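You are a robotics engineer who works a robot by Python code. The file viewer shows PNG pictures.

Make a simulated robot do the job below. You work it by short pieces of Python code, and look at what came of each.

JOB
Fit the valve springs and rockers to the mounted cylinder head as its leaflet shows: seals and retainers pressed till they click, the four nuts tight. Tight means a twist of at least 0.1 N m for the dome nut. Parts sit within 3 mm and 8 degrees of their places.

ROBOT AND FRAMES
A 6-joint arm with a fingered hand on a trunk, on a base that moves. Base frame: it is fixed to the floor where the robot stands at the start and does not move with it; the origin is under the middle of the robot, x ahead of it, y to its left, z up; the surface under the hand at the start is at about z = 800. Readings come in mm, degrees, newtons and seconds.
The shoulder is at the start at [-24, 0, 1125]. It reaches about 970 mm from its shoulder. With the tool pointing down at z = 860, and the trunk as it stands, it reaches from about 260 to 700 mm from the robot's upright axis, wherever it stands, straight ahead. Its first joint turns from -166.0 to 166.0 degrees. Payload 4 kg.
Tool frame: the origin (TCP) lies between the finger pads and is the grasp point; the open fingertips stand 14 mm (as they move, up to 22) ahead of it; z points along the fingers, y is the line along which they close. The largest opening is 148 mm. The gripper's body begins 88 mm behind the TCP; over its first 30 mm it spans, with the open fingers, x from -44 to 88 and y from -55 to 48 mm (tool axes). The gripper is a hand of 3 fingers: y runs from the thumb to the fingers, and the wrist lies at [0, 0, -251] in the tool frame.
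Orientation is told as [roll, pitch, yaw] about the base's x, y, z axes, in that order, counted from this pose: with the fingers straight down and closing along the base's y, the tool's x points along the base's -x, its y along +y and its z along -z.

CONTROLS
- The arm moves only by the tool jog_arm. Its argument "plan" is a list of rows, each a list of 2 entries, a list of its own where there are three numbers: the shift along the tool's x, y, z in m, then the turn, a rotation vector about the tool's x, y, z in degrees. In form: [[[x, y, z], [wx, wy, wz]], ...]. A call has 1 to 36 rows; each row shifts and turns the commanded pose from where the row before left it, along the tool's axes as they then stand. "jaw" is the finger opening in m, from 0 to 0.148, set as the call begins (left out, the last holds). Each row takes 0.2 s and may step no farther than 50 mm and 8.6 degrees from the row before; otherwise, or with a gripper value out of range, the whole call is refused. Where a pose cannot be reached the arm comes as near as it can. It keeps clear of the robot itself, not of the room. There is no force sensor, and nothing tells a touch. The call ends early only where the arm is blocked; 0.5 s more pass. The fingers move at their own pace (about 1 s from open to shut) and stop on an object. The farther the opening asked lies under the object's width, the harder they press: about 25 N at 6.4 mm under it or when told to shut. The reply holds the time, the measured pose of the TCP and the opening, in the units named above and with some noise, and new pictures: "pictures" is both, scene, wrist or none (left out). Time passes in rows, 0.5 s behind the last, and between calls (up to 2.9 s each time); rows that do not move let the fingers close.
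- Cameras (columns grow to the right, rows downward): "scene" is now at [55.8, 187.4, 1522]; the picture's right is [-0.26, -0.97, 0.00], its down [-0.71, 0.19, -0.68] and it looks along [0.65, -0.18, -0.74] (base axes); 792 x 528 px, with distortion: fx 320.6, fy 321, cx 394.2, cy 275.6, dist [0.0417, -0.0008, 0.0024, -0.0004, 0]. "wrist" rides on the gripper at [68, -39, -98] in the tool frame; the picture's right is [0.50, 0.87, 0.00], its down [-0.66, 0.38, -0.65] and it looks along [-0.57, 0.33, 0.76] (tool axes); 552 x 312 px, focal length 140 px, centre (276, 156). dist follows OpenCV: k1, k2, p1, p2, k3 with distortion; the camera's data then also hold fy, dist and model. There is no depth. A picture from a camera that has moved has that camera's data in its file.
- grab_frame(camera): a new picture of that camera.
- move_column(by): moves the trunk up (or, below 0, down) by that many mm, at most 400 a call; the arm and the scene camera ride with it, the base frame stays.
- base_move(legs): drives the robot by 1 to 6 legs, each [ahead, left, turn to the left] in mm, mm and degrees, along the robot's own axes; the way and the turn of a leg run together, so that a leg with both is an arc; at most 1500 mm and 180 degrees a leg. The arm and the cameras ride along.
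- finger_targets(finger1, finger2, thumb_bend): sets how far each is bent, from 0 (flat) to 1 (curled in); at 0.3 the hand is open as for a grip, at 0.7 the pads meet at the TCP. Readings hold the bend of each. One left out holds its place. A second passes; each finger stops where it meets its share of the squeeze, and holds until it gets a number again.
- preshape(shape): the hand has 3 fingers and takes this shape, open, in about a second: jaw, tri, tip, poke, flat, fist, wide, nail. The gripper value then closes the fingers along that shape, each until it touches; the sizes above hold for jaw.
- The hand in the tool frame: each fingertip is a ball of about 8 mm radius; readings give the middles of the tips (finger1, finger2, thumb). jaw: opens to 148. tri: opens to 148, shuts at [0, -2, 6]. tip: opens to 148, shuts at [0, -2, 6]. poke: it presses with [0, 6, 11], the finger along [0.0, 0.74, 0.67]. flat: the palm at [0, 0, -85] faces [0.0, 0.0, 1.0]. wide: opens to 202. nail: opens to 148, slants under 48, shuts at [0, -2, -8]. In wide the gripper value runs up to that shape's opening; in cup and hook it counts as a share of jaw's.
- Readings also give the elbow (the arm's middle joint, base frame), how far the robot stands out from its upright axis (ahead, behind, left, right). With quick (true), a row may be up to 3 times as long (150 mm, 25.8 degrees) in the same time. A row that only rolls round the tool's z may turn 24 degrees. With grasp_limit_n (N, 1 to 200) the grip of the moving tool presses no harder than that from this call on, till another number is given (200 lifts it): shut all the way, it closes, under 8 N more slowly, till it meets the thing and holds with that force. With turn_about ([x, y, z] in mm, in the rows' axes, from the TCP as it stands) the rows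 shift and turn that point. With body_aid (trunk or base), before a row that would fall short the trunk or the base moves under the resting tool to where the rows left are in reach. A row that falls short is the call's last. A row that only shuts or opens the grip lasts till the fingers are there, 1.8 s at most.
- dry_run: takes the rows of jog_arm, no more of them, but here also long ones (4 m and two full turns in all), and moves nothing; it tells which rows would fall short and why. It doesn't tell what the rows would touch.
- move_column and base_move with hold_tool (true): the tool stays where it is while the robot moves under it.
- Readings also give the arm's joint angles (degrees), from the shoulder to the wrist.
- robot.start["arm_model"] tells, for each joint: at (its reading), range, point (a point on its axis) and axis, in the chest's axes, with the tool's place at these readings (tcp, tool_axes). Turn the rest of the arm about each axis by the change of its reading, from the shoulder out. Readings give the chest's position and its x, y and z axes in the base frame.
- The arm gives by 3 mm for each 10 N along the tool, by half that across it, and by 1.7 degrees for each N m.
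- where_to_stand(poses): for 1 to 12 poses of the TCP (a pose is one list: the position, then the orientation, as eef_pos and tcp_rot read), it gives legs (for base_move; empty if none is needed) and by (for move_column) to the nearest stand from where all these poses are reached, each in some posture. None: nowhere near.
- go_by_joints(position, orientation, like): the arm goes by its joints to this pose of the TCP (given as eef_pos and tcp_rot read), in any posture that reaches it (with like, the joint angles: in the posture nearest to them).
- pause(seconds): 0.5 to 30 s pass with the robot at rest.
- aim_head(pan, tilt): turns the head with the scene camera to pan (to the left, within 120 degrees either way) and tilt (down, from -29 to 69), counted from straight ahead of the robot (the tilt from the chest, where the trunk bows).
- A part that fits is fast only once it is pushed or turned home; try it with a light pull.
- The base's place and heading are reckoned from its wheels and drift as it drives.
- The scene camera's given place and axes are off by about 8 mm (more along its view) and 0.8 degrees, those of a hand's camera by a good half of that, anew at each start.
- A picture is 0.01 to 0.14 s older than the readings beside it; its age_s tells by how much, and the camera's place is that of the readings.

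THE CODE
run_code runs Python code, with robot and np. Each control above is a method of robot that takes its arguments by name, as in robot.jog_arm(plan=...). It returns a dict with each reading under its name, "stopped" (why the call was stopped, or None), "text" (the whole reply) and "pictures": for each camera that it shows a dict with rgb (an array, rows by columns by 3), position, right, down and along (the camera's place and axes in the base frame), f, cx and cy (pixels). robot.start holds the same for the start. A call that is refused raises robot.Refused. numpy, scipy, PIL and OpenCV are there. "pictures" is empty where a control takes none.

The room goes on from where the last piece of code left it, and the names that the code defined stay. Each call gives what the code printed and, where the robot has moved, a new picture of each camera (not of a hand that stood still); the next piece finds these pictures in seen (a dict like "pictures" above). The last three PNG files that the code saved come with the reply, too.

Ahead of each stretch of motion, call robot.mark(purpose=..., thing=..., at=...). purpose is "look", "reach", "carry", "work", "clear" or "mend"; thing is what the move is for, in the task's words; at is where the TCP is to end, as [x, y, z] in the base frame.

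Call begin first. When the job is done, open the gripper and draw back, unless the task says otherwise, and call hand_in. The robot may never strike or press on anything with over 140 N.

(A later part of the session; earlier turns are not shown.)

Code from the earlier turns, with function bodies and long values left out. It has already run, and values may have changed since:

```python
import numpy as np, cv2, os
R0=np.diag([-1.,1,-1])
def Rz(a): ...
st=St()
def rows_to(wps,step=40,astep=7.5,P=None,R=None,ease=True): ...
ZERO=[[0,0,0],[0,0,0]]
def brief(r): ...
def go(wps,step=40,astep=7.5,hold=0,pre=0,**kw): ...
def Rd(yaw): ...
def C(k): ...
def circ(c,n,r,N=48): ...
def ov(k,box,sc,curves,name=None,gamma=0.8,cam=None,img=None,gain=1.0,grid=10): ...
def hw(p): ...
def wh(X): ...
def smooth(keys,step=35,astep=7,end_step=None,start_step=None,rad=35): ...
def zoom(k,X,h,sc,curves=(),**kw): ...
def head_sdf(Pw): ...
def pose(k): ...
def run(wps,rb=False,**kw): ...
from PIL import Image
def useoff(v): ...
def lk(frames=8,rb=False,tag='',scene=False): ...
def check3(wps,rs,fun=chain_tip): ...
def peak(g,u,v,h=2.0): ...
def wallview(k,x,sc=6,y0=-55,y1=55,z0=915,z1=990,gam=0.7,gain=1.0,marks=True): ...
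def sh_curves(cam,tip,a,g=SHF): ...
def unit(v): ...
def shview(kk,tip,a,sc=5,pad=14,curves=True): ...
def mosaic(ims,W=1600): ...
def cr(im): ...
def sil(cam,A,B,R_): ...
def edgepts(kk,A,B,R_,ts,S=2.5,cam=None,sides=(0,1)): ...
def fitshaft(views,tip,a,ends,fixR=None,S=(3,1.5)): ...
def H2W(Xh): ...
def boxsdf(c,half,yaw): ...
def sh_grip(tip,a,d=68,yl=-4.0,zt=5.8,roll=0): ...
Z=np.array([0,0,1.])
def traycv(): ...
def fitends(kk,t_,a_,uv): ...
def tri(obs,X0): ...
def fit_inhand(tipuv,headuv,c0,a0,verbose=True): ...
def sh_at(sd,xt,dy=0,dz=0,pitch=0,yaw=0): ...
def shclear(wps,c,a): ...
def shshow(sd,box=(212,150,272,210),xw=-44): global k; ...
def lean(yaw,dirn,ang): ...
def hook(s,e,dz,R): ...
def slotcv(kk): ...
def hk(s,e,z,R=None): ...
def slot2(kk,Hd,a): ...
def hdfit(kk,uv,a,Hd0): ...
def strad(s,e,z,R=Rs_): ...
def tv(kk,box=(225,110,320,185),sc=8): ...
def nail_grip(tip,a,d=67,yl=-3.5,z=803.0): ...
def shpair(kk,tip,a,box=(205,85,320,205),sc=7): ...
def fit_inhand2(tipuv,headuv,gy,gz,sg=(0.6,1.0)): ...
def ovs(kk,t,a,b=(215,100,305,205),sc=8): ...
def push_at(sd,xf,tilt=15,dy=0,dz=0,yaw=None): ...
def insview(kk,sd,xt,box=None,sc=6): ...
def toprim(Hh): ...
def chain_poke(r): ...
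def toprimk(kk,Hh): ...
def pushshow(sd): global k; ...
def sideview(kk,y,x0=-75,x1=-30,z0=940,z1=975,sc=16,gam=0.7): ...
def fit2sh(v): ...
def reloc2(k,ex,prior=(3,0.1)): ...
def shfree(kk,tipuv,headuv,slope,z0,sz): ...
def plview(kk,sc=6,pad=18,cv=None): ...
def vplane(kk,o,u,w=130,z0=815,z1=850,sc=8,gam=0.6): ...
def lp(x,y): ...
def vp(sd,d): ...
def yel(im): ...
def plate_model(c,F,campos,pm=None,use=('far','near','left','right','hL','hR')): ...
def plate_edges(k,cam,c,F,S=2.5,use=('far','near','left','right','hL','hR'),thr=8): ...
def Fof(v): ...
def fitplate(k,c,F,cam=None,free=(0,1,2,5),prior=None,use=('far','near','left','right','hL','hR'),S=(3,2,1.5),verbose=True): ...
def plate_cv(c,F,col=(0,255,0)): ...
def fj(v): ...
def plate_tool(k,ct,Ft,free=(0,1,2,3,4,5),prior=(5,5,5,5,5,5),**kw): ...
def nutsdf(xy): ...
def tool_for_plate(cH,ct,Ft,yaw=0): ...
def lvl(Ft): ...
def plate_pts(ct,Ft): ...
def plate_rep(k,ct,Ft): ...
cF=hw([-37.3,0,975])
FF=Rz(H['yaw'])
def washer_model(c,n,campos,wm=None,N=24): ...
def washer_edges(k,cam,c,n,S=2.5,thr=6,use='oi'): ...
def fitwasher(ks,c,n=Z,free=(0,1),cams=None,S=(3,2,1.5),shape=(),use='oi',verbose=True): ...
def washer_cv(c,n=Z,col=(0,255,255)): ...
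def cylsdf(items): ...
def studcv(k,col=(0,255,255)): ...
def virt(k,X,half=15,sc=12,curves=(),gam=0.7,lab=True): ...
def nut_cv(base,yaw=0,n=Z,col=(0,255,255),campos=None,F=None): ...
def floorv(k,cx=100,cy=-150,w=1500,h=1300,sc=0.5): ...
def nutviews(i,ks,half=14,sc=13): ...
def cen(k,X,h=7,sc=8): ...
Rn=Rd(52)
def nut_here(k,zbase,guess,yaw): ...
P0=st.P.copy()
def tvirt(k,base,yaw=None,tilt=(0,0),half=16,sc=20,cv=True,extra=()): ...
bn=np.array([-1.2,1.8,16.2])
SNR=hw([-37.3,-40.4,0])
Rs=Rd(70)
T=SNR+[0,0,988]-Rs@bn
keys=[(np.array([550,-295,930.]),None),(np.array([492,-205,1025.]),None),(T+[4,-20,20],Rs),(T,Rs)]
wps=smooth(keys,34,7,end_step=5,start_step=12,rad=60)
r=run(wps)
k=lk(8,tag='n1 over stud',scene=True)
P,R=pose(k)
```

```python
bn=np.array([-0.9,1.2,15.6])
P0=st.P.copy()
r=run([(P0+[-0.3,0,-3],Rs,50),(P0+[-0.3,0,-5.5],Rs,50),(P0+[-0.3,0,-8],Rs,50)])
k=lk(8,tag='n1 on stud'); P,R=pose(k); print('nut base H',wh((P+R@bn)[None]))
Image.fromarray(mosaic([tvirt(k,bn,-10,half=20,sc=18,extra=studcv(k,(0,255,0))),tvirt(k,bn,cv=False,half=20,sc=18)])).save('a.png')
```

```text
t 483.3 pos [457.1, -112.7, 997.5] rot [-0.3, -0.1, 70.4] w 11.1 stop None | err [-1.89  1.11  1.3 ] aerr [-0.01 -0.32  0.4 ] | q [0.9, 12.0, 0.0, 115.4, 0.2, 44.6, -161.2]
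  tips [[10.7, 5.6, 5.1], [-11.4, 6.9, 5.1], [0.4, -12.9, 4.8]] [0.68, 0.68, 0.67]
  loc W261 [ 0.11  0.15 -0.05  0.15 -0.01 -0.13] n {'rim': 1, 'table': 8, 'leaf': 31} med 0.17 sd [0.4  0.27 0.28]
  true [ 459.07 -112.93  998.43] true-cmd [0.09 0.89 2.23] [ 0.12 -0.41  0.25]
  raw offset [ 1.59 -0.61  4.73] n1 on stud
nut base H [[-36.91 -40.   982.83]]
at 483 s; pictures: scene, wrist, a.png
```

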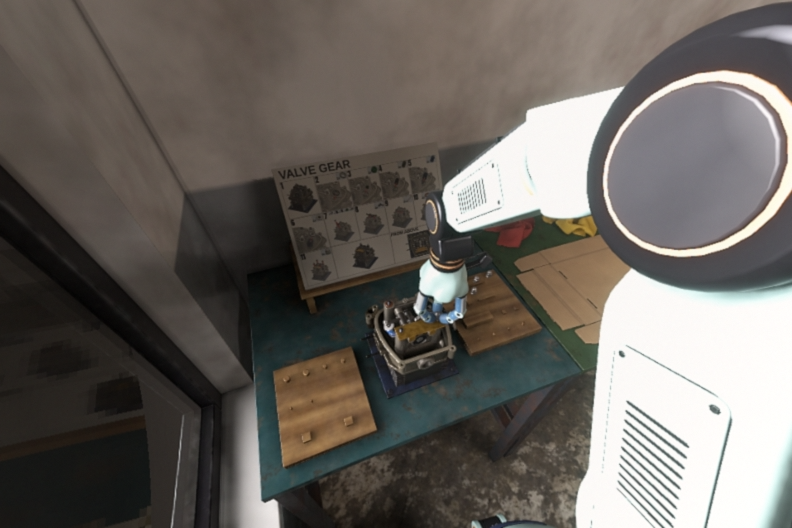

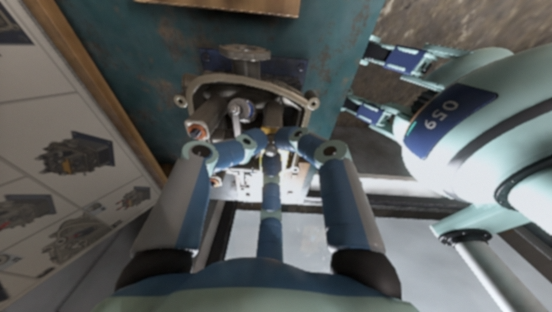

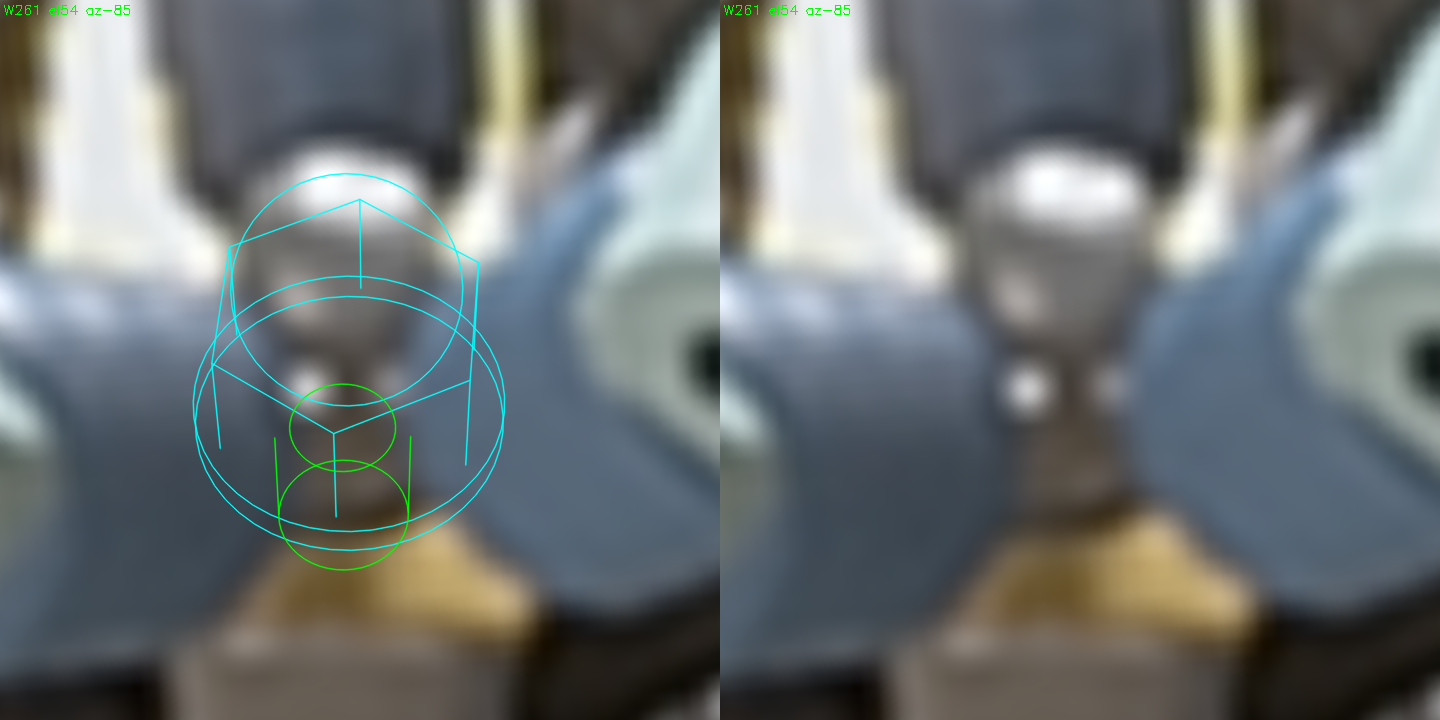

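```python
def twist(deg,about=(0,0,0),step=20,dz=0,first=None,**kw):
    """clockwise (seen from above) for deg>0; dz: total sink in mm"""
    n=int(np.ceil(abs(deg)/step)); about=np.array(about,float); rows=[]
    for i in range(n): rows.append([[0,0,0],[0,0,float(deg/n)]])
    if dz: rows=[[[0,0,dz/1000],[0,0,0]]]+rows
    if first: rows=[ZERO]*first+rows
    if np.any(about): kw['turn_about']=list(map(float,about))
    r=robot.jog_arm(plan=rows,**kw)
    c=st.P+st.R@about+st.R@[0,0,dz]; st.R=st.R@Rz(deg); st.P=c-st.R@about
    st.last=r; brief(r); print('  tips',r['fingertips'],r['bend']); st.log.append((st.P.copy(),st.R.copy(),{k:v for k,v in r.items() if k!='pictures'}))
    if r['stopped']: print('STOPPED',r['text'])
    return r
robot.mark(purpose='work',thing='dome nut 1',at=list(st.P))
r=twist(120,about=(-0.9,1.2,0),step=15,grasp_limit_n=10)
k=lk(8,tag='n1 turned 120',scene=True); P,R=pose(k); print('nut base H',wh((P+R@bn)[None]))
Image.fromarray(mosaic([tvirt(k,bn,-10,half=20,sc=18,extra=studcv(k,(0,255,0))),tvirt(k,bn,cv=False,half=20,sc=18)])).save('a.png')
```

```text
t 485.3 pos [456.3, -111.0, 997.1] rot [0.3, -0.5, -49.9] w 12.3 stop None | err [-0.37  1.64  0.9 ] aerr [-0.19 -0.55  0.1 ] | q [0.6, 11.7, 0.0, 116.0, -0.3, 44.3, -40.2]
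  tips [[10.7, 5.6, 5.1], [-11.4, 6.9, 5.1], [0.4, -12.9, 4.8]] [0.68, 0.68, 0.67]
  loc W262 [-0.21 -1.4   0.41  0.   -0.01  0.25] n {'rim': 2, 'table': 174, 'leaf': 26} med 0.29 sd [0.16 0.19 0.15]
  true [ 455.64 -112.18  997.42] true-cmd [-1.03  0.46  1.22] [-0.28 -0.43  0.22]
  raw offset [ 0.47 -1.04  3.72] n1 turned 120
nut base H [[-38.05 -40.43 981.83]]
at 485 s; pictures: scene, wrist, a.png
```

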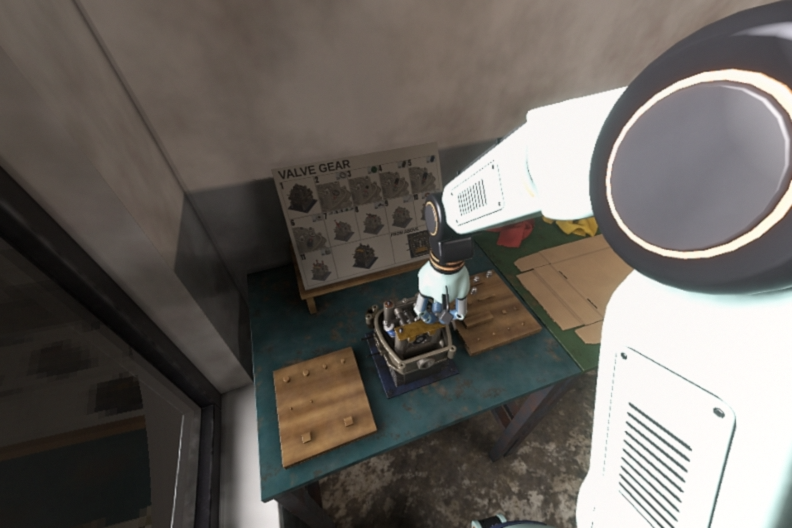

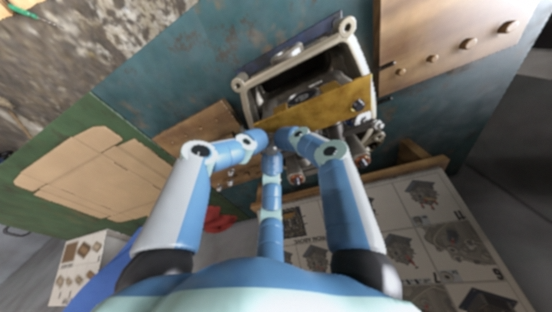

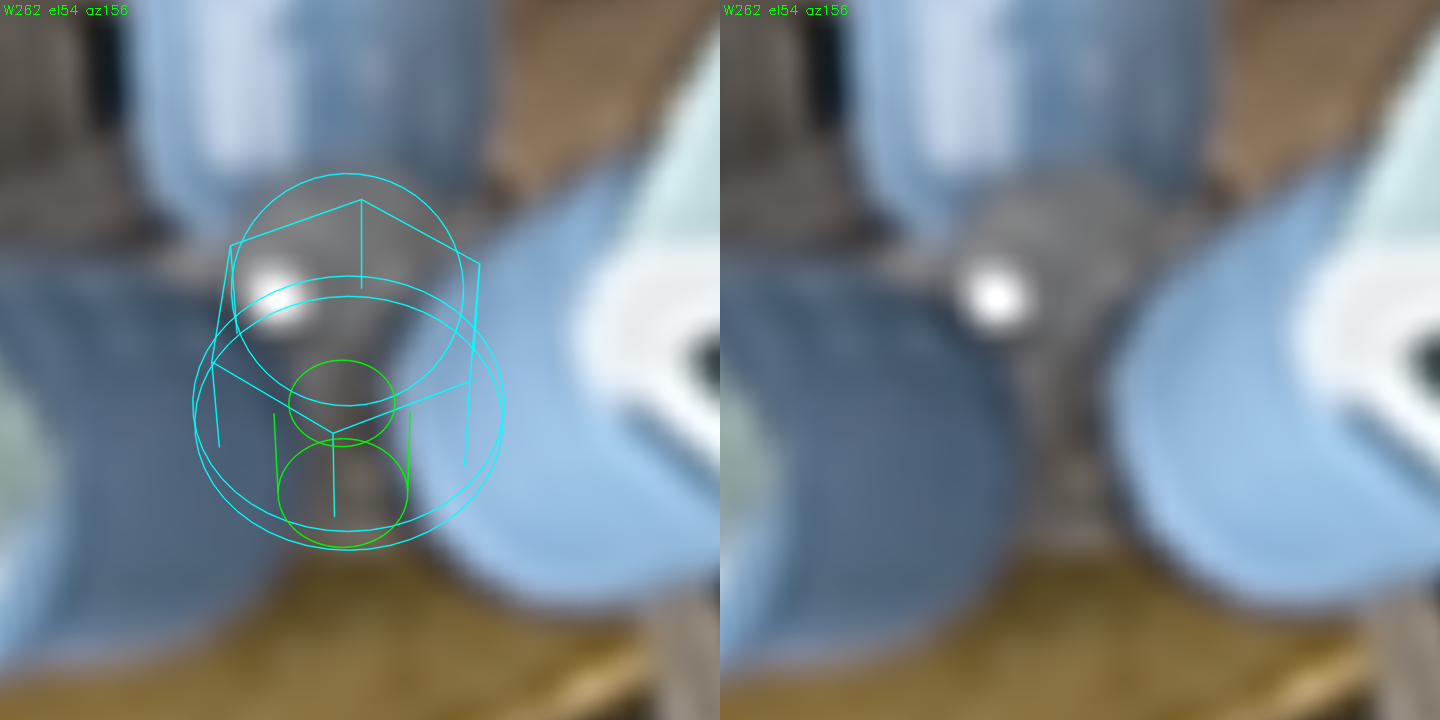

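```python
r=twist(100,about=(-0.9,1.2,0),step=20,dz=1.5)
k=lk(8,tag='n1 turned 220',scene=True); P,R=pose(k); print('nut base H',wh((P+R@bn)[None]))
Image.fromarray(mosaic([tvirt(k,bn,-10,half=20,sc=18,extra=studcv(k,(0,255,0))),tvirt(k,bn,cv=False,half=20,sc=18)])).save('a.png')
```

```text
t 486.9 pos [457.7, -109.9, 996.0] rot [0.4, 0.1, -149.9] w 12.3 stop None | err [-0.64  1.17  1.3 ] aerr [-0.3  -0.29  0.1 ] | q [0.4, 12.0, 0.0, 115.7, -0.3, 44.4, 59.8]
  tips [[10.7, 5.6, 5.1], [-11.4, 6.9, 5.1], [0.4, -12.9, 4.8]] [0.68, 0.68, 0.67]
  loc W263 [ 0.19  0.76 -0.72  0.05  0.01  0.03] n {'table': 3} med 0.26 sd [0.74 0.84 0.79]
  true [ 457.88 -108.59  996.04] true-cmd [-0.47  2.48  1.34] [-0.21 -0.29  0.16]
  raw offset [1.03 0.98 3.84] n1 turned 220
nut base H [[-37.36 -38.45 980.45]]
at 487 s; pictures: scene, wrist, a.png
```

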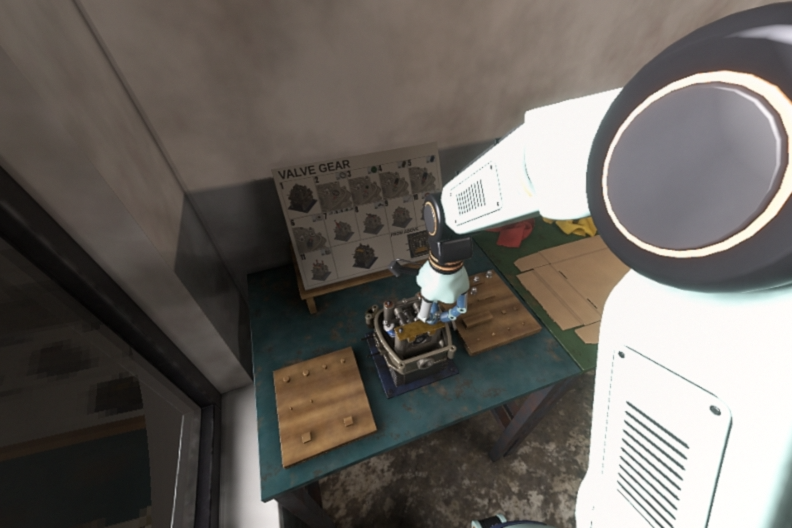

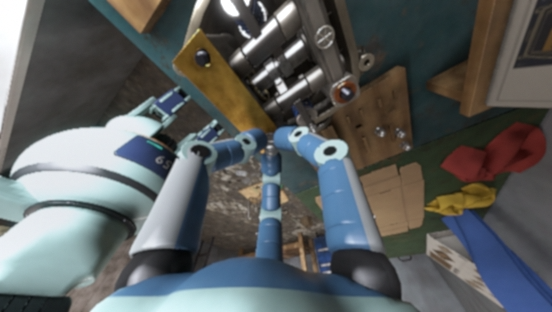

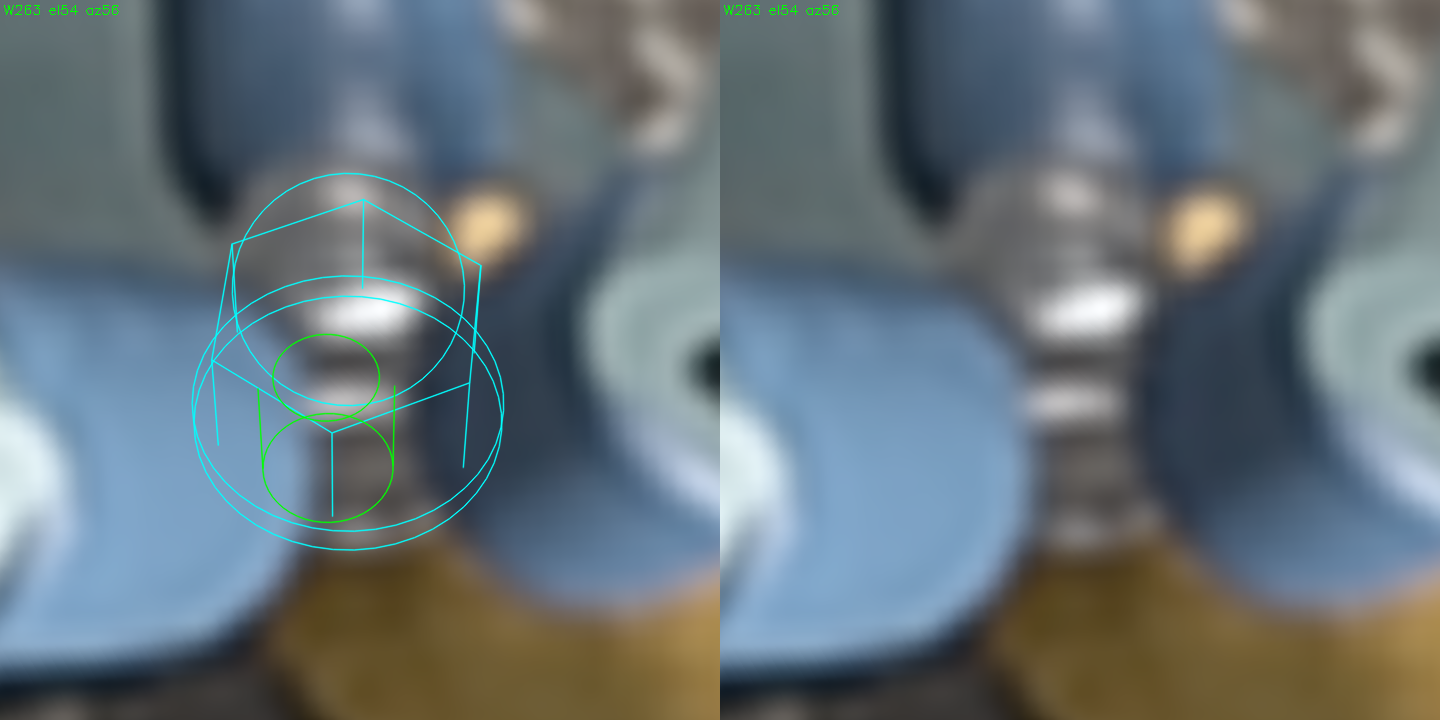

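```python
r=twist(105,about=(-0.9,1.2,0),step=21,dz=1.3)
k=lk(8,tag='n1 turned 325',scene=True); P,R=pose(k); print('nut base H',wh((P+R@bn)[None]))
Image.fromarray(mosaic([tvirt(k,bn,-10,half=20,sc=18,extra=studcv(k,(0,255,0))),tvirt(k,bn,cv=False,half=20,sc=18)])).save('a.png')
```

```text
t 488.6 pos [457.6, -111.6, 996.0] rot [0.1, 0.1, 105.1] w 11.1 stop None | err [-1.96  1.52  2.6 ] aerr [-0.12  0.07  0.1 ] | q [0.7, 12.4, 0.0, 115.1, 0.0, 44.9, 164.3]
  tips [[9.7, 5.9, 4.4], [-11.4, 6.9, 5.1], [0.4, -12.9, 4.8]] [0.68, 0.68, 0.67]
  loc W264 [ 0.29 -0.41 -0.81  0.01 -0.01  0.04] n {'rim': 1, 'table': 26} med 0.5 sd [0.35 0.35 0.29]
  true [ 459.97 -112.    996.57] true-cmd [0.41 1.11 3.17] [ 0.02 -0.07  0.1 ]
  raw offset [ 1.91 -0.39  5.67] n1 turned 325
nut base H [[-36.66 -39.82 980.97]]
at 489 s; pictures: scene, wrist, a.png
```

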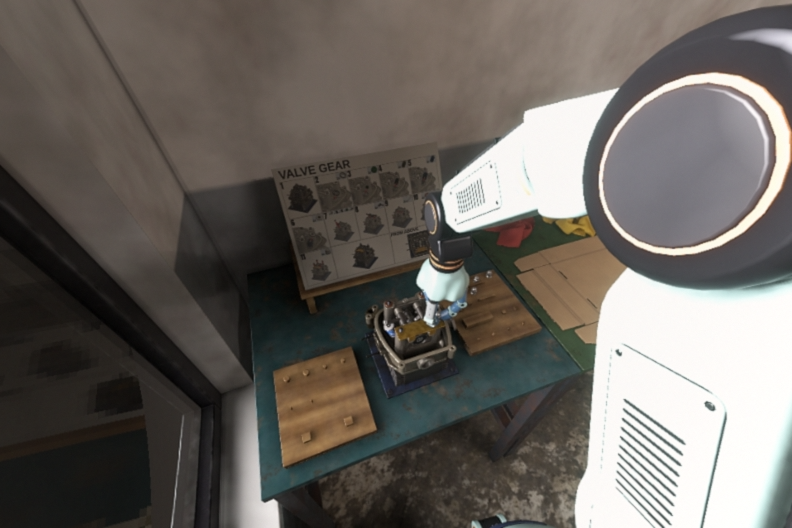

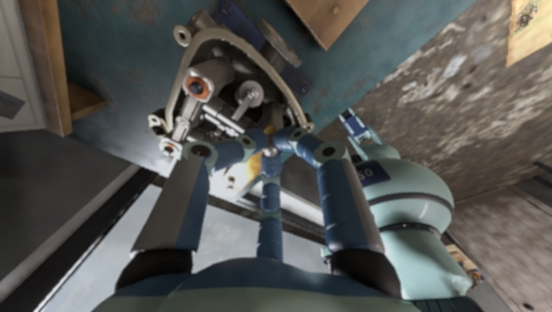

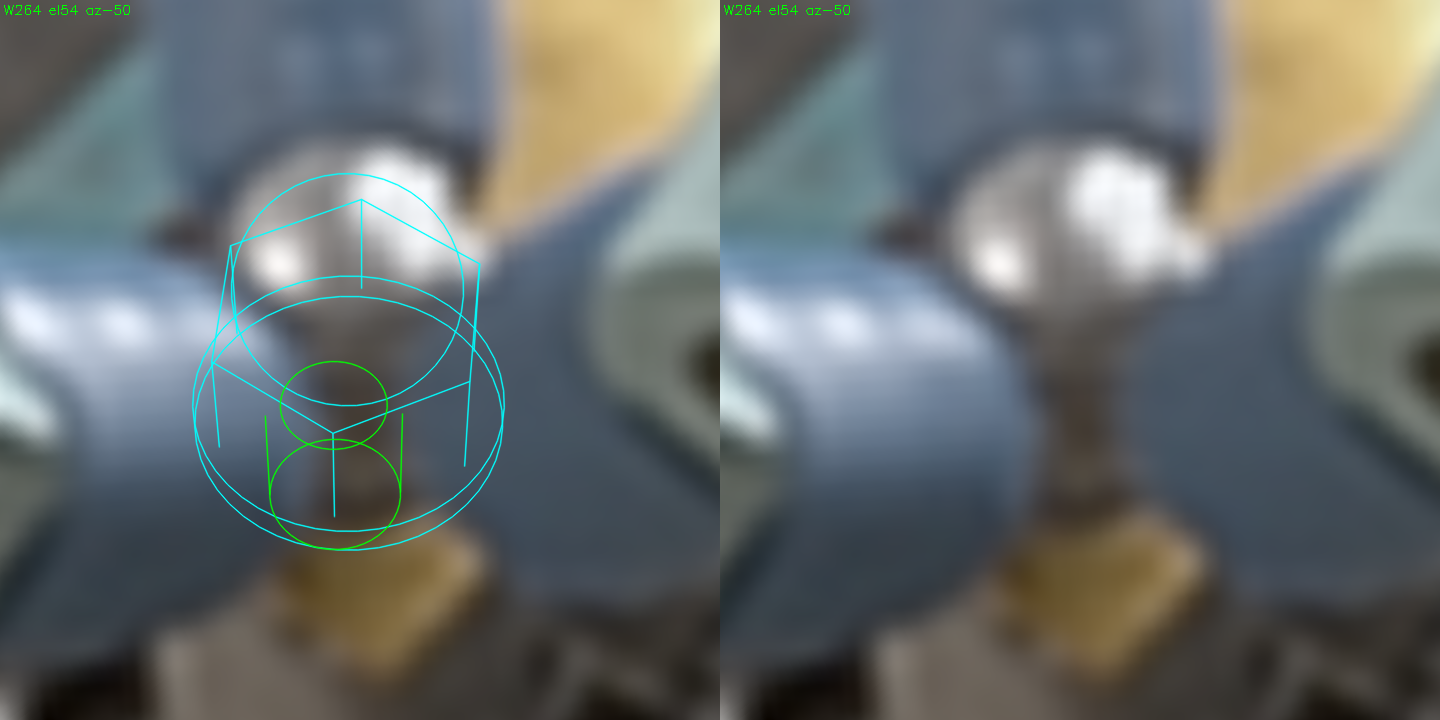

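```python
cF2=hw([-37.1,0.3,976])
ims=[]
for kk in ['W261','W262','W263','W264']:
    ims.append(virt(kk,SNR+[0,0,980],28,13,plate_cv(cF2,FF)[:1]+[(circ(SNR+[0,0,z],Z,9),col) for z,col in((976,(255,0,0)),(983,(0,255,255)))]))
Image.fromarray(mosaic(ims,1460)).save('a.png')
Image.fromarray(mosaic([zoom(kk,SNR+[0,0,985],20,18,[]) for kk in ['S260','S262','S263','S264']],1460)).save('b.png')
```

```text
at 489 s; pictures: a.png, b.png
```

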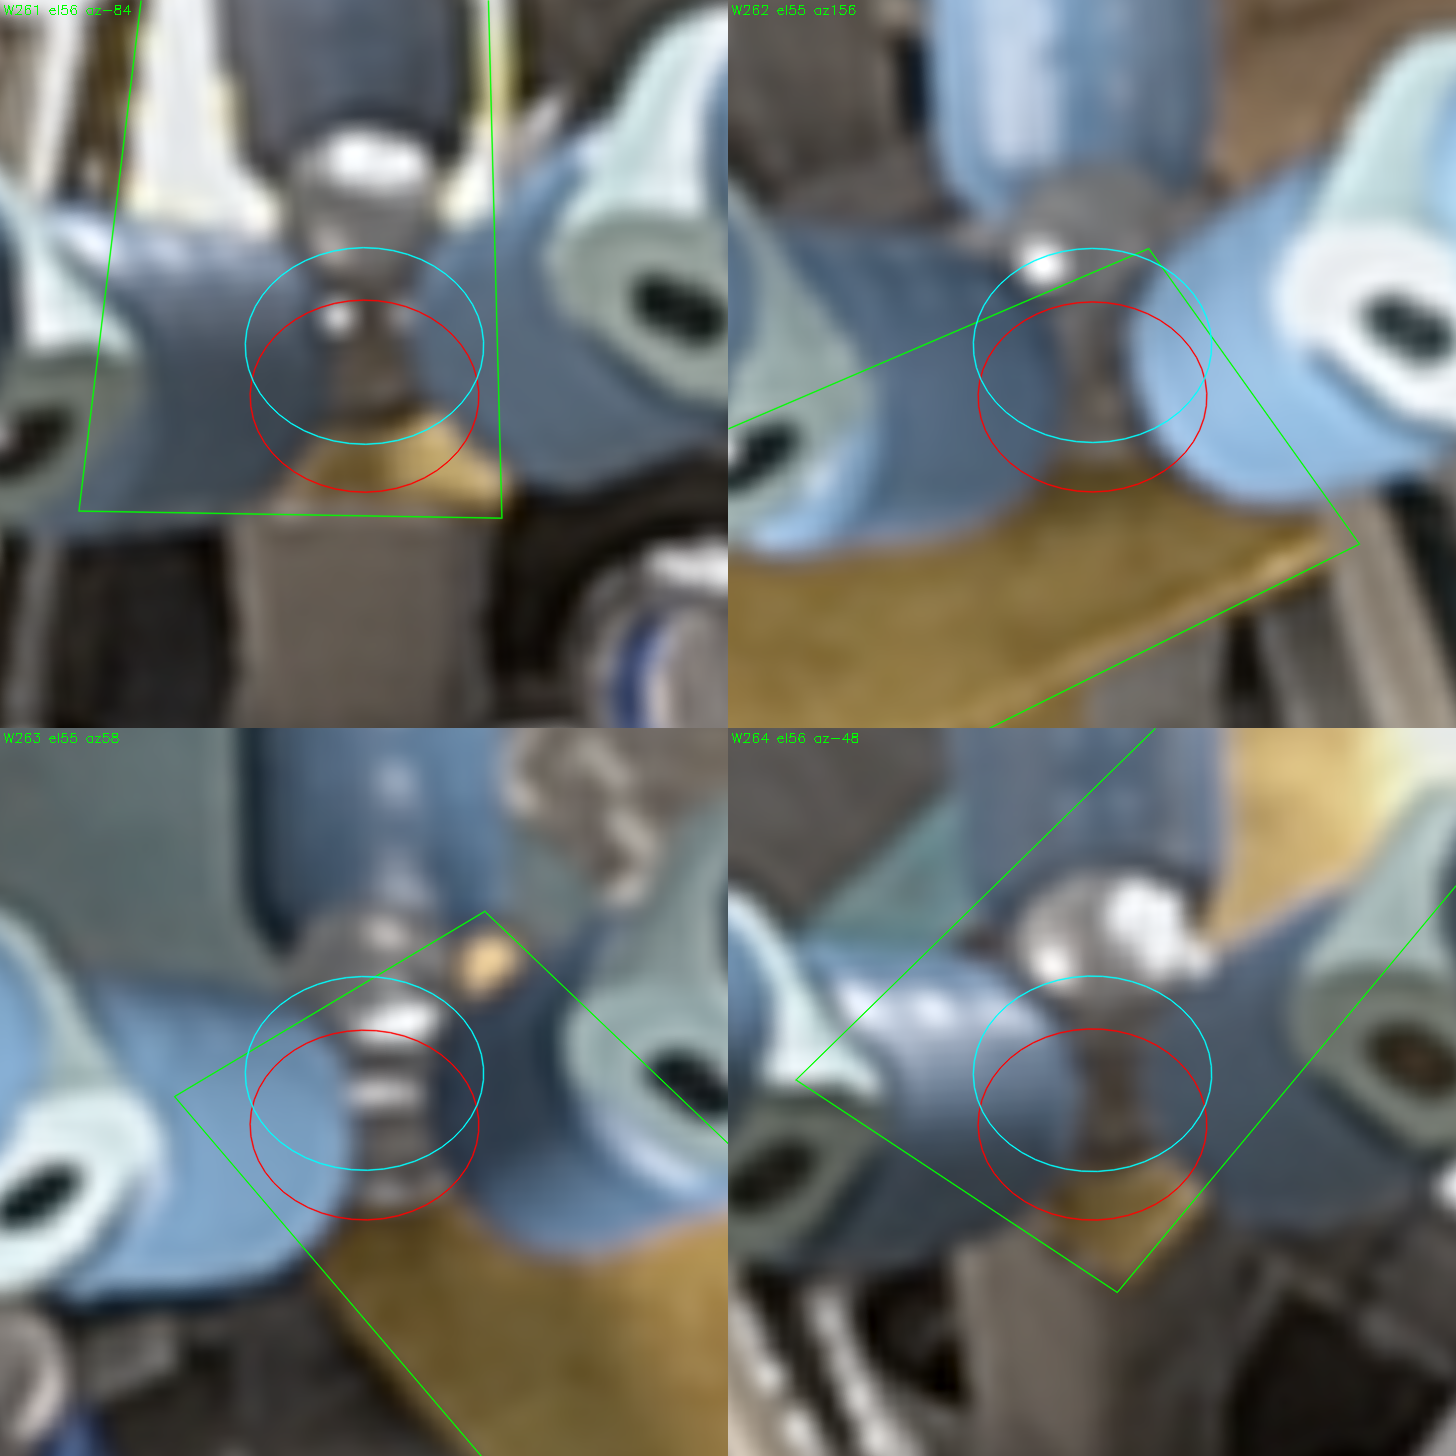

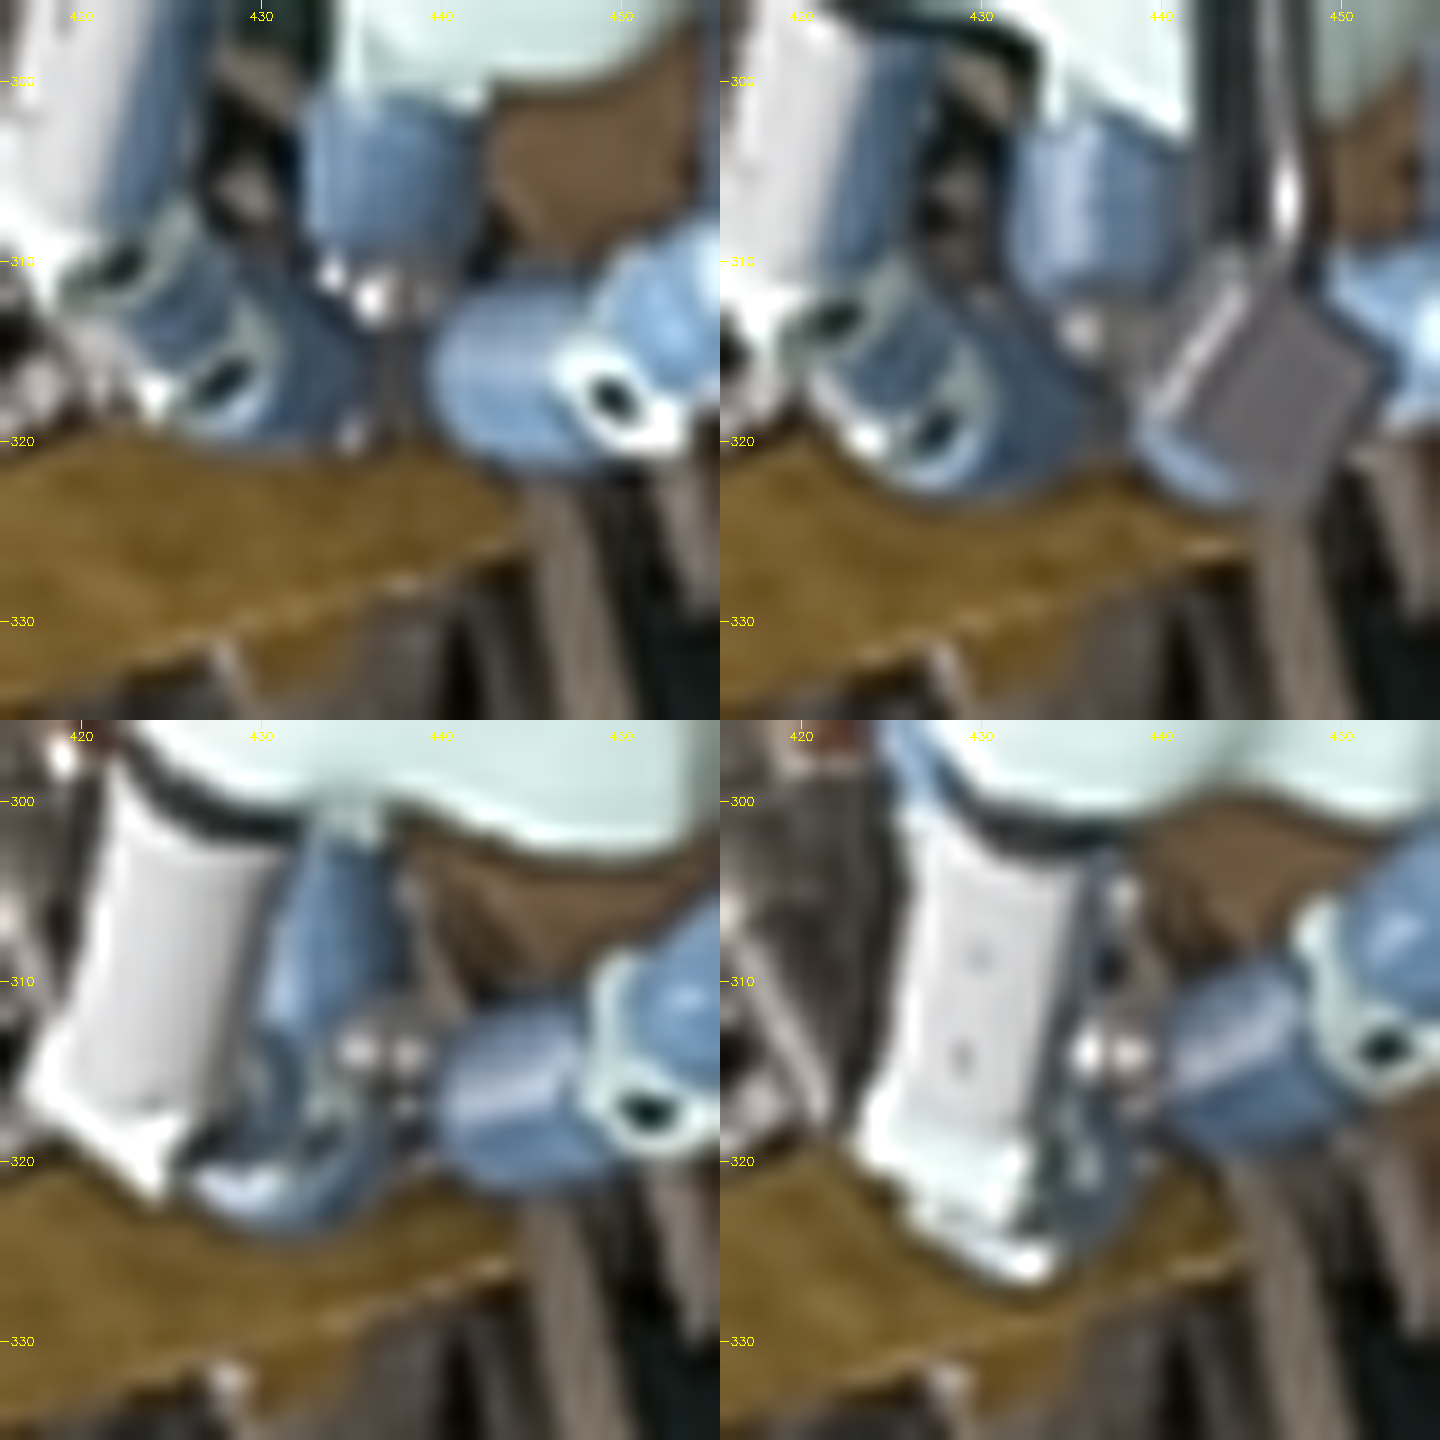

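```python
P0=st.P.copy(); Rc=st.R.copy()
r=go([(P0+[0,0,2.8],Rc,50),(P0+[0,0,5.5],Rc,50)],50,8.5); print(r['fingertips'])
k=lk(8,tag='n1 pulled',scene=True); P,R=pose(k); print('nut base H',wh((P+R@bn)[None]))
ims=[virt(kk,SNR+[0,0,980],28,13,plate_cv(cF2,FF)[:1]+[(circ(SNR+[0,0,z],Z,9),col) for z,col in((976,(255,0,0)),(983,(0,255,255)))]) for kk in ('W264',k)]
ims+=[zoom(kk,SNR+[0,0,985],20,18,[]) for kk in ['S264','S'+k[1:]]]
Image.fromarray(mosaic(ims,1460)).save('a.png')
```

```text
t 489.3 pos [457.7, -111.9, 996.7] rot [0.2, 0.1, 105.0] w 10.7 stop None | err [-1.86  1.22 -2.2 ] aerr [-0.15  0.17 -0.  ] | q [0.6, 12.2, 0.0, 115.0, 0.0, 45.3, 164.5]
[[10.1, 5.5, 5.6], [-11.4, 6.9, 5.1], [0.4, -12.9, 4.8]]
  loc W265 [ 0.48  0.98  0.02  0.1  -0.04 -0.09] n {'rim': 1, 'table': 28} med 0.45 sd [0.4  0.39 0.29]
  true [ 460.09 -111.53  997.71] true-cmd [ 0.53  1.59 -1.19] [-0.04  0.1  -0.01]
  raw offset [2.03 0.09 1.31] n1 pulled
nut base H [[-36.55 -39.37 982.11]]
at 489 s; pictures: scene, wrist, a.png
```

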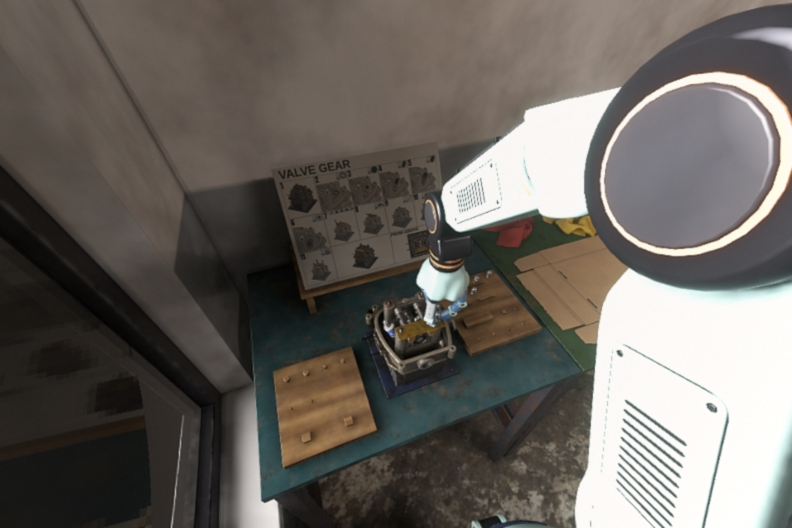

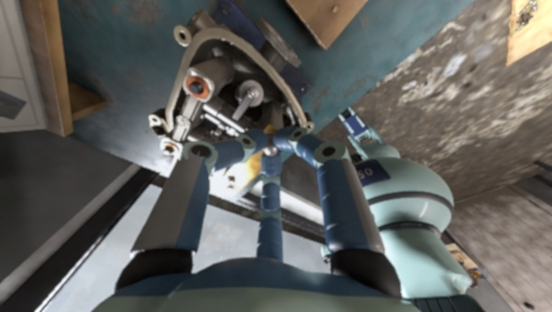

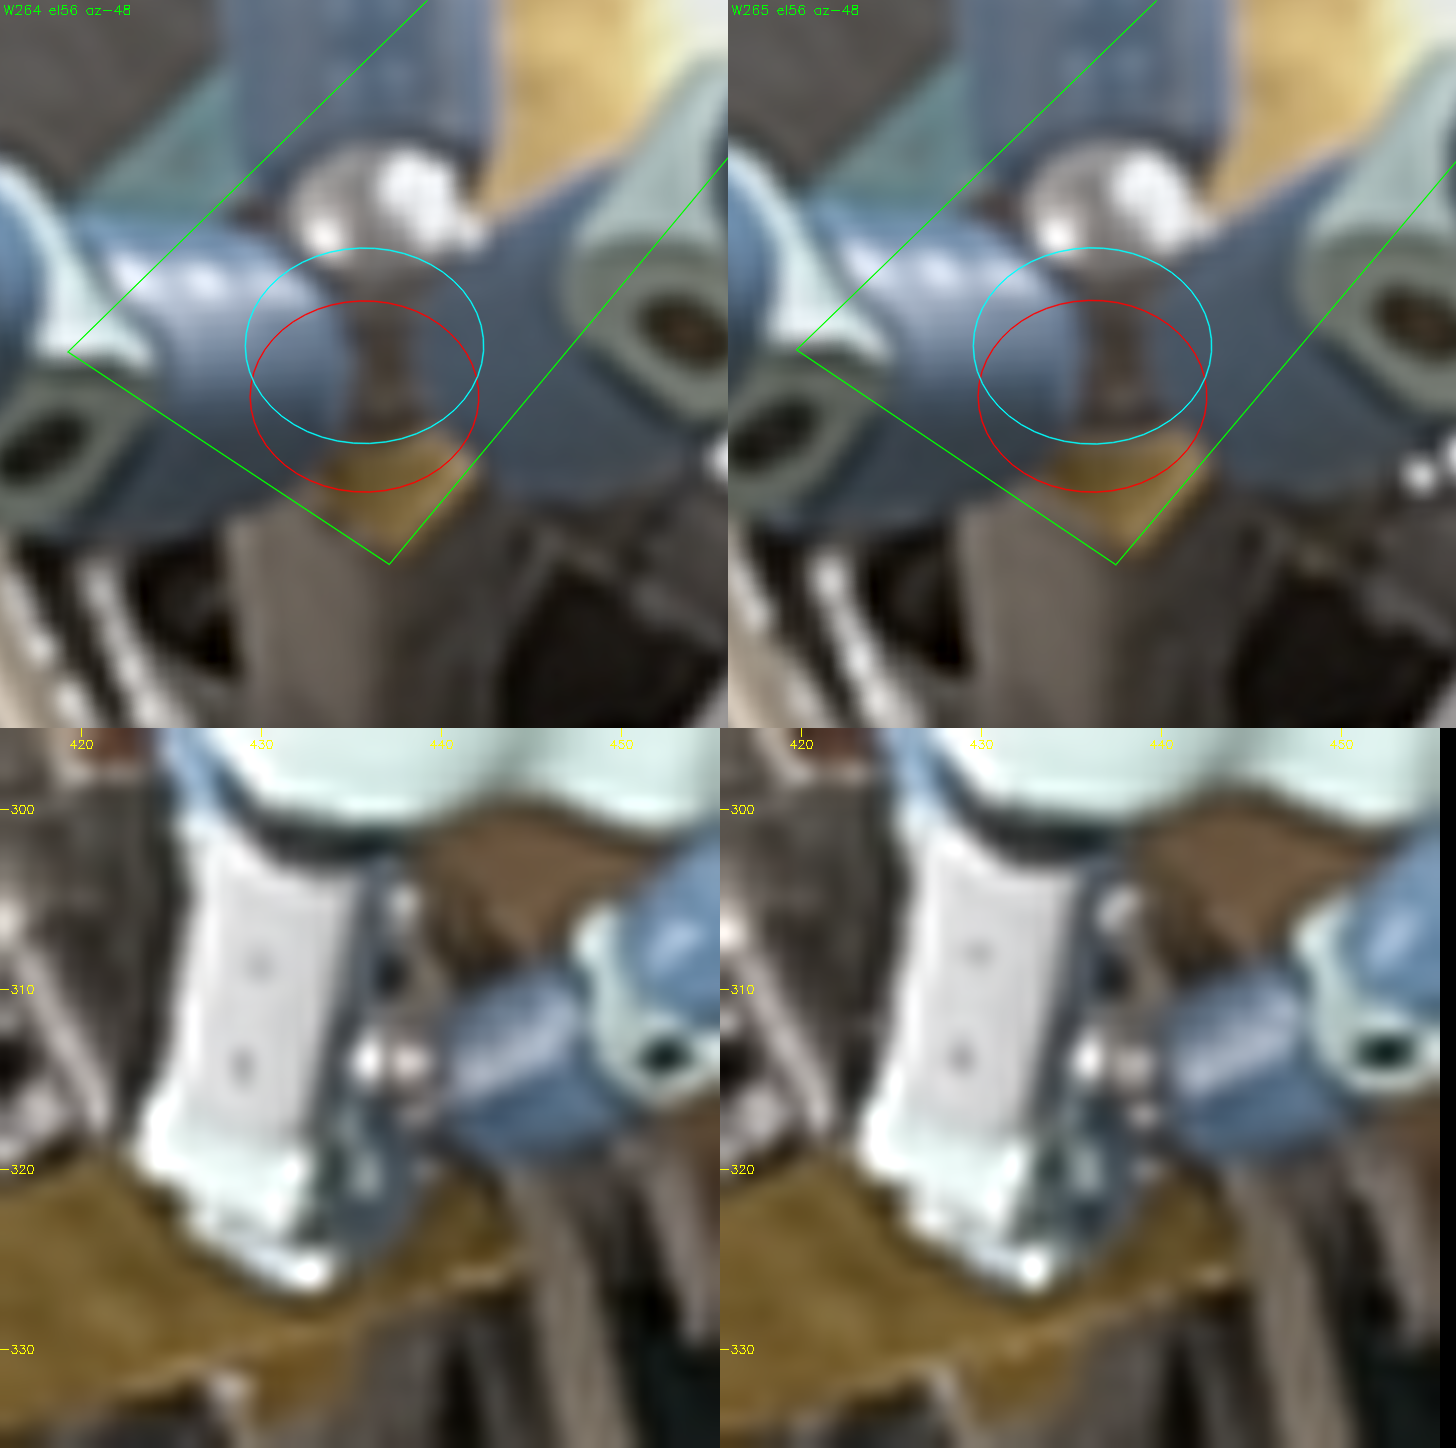

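```python
P0=st.P.copy()
r=go([(P0+[0,0,2.5],Rc,50)],50,8.5); print(r['fingertips'])
k=lk(8,tag='n1 pulled 2',scene=True); P,R=pose(k); print('nut base H',wh((P+R@bn)[None]))
ims=[virt(kk,SNR+[0,0,980],28,13,plate_cv(cF2,FF)[:1]+[(circ(SNR+[0,0,z],Z,9),col) for z,col in((976,(255,0,0)),(983,(0,255,255)))]) for kk in ('W265',k)]
Image.fromarray(mosaic(ims,1460)).save('a.png')
```

```text
t 489.9 pos [459.0, -112.4, 1000.9] rot [0.2, 0.1, 105.0] w 10.0 stop None | err [-0.56  0.72 -0.5 ] aerr [-0.15  0.17 -0.  ] | q [0.6, 11.9, 0.0, 114.8, 0.0, 45.7, 164.5]
[[10.1, 5.5, 5.6], [-9.8, 5.5, 5.1], [0.1, -10.2, 4.6]]
  loc W266 [ 0.61 -0.6  -1.26  0.04 -0.04  0.01] n {'rim': 1, 'table': 33} med 0.5 sd [0.42 0.41 0.27]
  true [ 460.18 -110.77  999.79] true-cmd [ 0.62  2.35 -1.61] [-0.06  0.09  0.04]
  raw offset [2.12 0.85 0.89] n1 pulled 2
nut base H [[-36.39 -38.63 984.2 ]]
at 490 s; pictures: scene, wrist, a.png
```

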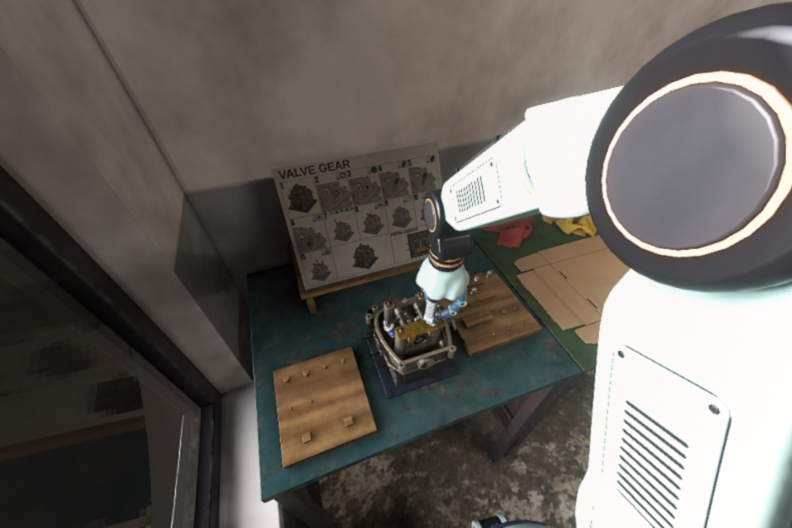

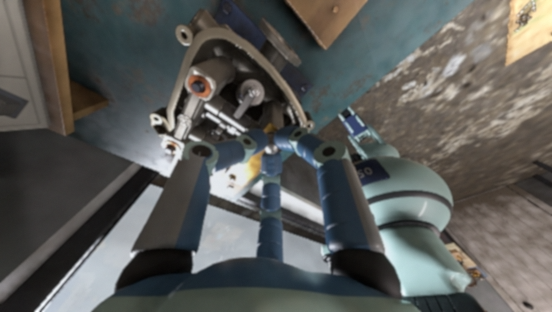

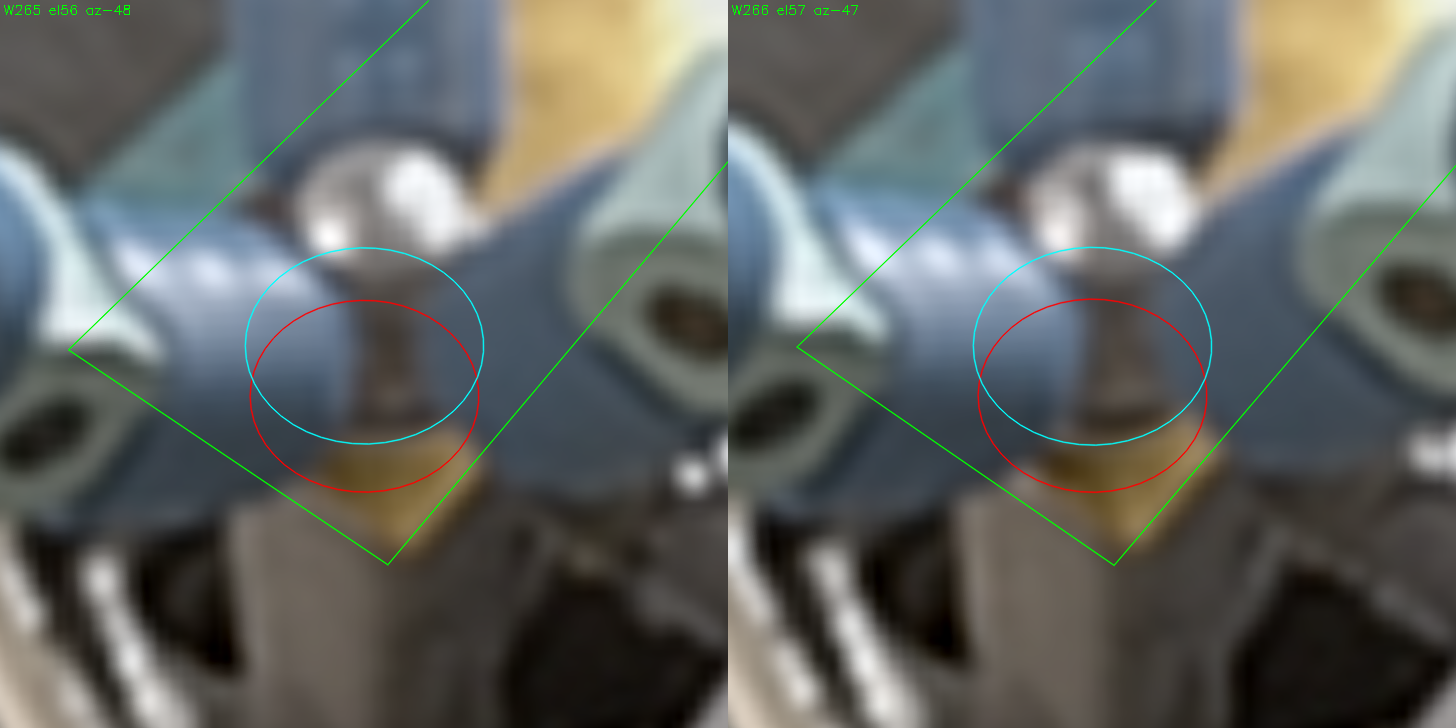

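```python
useoff([1.6,-0.2,2.6]); AX=hw([-37.3,-39.7,0]); T=AX+[0,0,997.0]
def shift_rows(T,n=1):
    rows,poses=rows_to([(st.P+(T-st.P)*(i+1)/n,st.R,50) for i in range(n)],50,8.5); st.P=np.array(T,float); return rows
def roll_rows(deg,step=23.5):
    n=int(np.ceil(abs(deg)/step)); st.R=st.R@Rz(deg); return [[[0,0,0],[0,0,float(deg/n)]] for i in range(n)]
def jog(rows,**kw):
    r=robot.jog_arm(plan=rows,**kw); st.last=r; brief(r); print('  tips',r['fingertips'],r['bend']); st.log.append((st.P.copy(),st.R.copy(),{k:v for k,v in r.items() if k!='pictures'}))
    if r['stopped']: print('STOPPED',r['text'])
    return r
r=jog([ZERO]+shift_rows(T)+roll_rows(-328),jaw=0.026,grasp_limit_n=200)
k=lk(8,tag='n1 open',scene=True); P,R=pose(k); print('TCP H',wh(P[None]))
def nutview(k,AXp,zb,yaw=0,half=22,sc=16,pl_=True):
    return mosaic([virt(k,AXp+[0,0,984],half,sc,(plate_cv(cF2,FF)[:1] if pl_ else [])+nut_cv(AXp+[0,0,zb],yaw,campos=C(k)['position'])),virt(k,AXp+[0,0,984],half,sc)])
Image.fromarray(nutview(k,AX,982.5)).save('a.png')
```

```text
t 494.2 pos [456.2, -112.6, 995.7] rot [-0.2, 0.0, 73.3] w 26.0 stop None | err [-1.75 -1.23 -1.3 ] aerr [-0.06 -0.19  0.3 ] | q [0.7, 12.0, 0.0, 115.5, 0.0, 44.9, -164.0]
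  tips [[17.8, 10.7, 5.7], [-17.8, 9.8, 5.7], [-0.8, -20.6, 5.5]] [0.63, 0.63, 0.63]
  loc W267 [ 0.52 -0.99  0.45  0.2   0.03 -0.36] n {'rim': 2, 'table': 10, 'leaf': 30} med 0.19 sd [0.41 0.28 0.27]
  true [ 458.36 -113.33  998.23] true-cmd [ 0.42 -1.96  1.23] [ 0.05 -0.   -0.01]
  raw offset [ 2.02 -2.16  3.83] n1 open
TCP H [[-37.05 -41.69 998.23]]
at 494 s; pictures: scene, wrist, a.png
```

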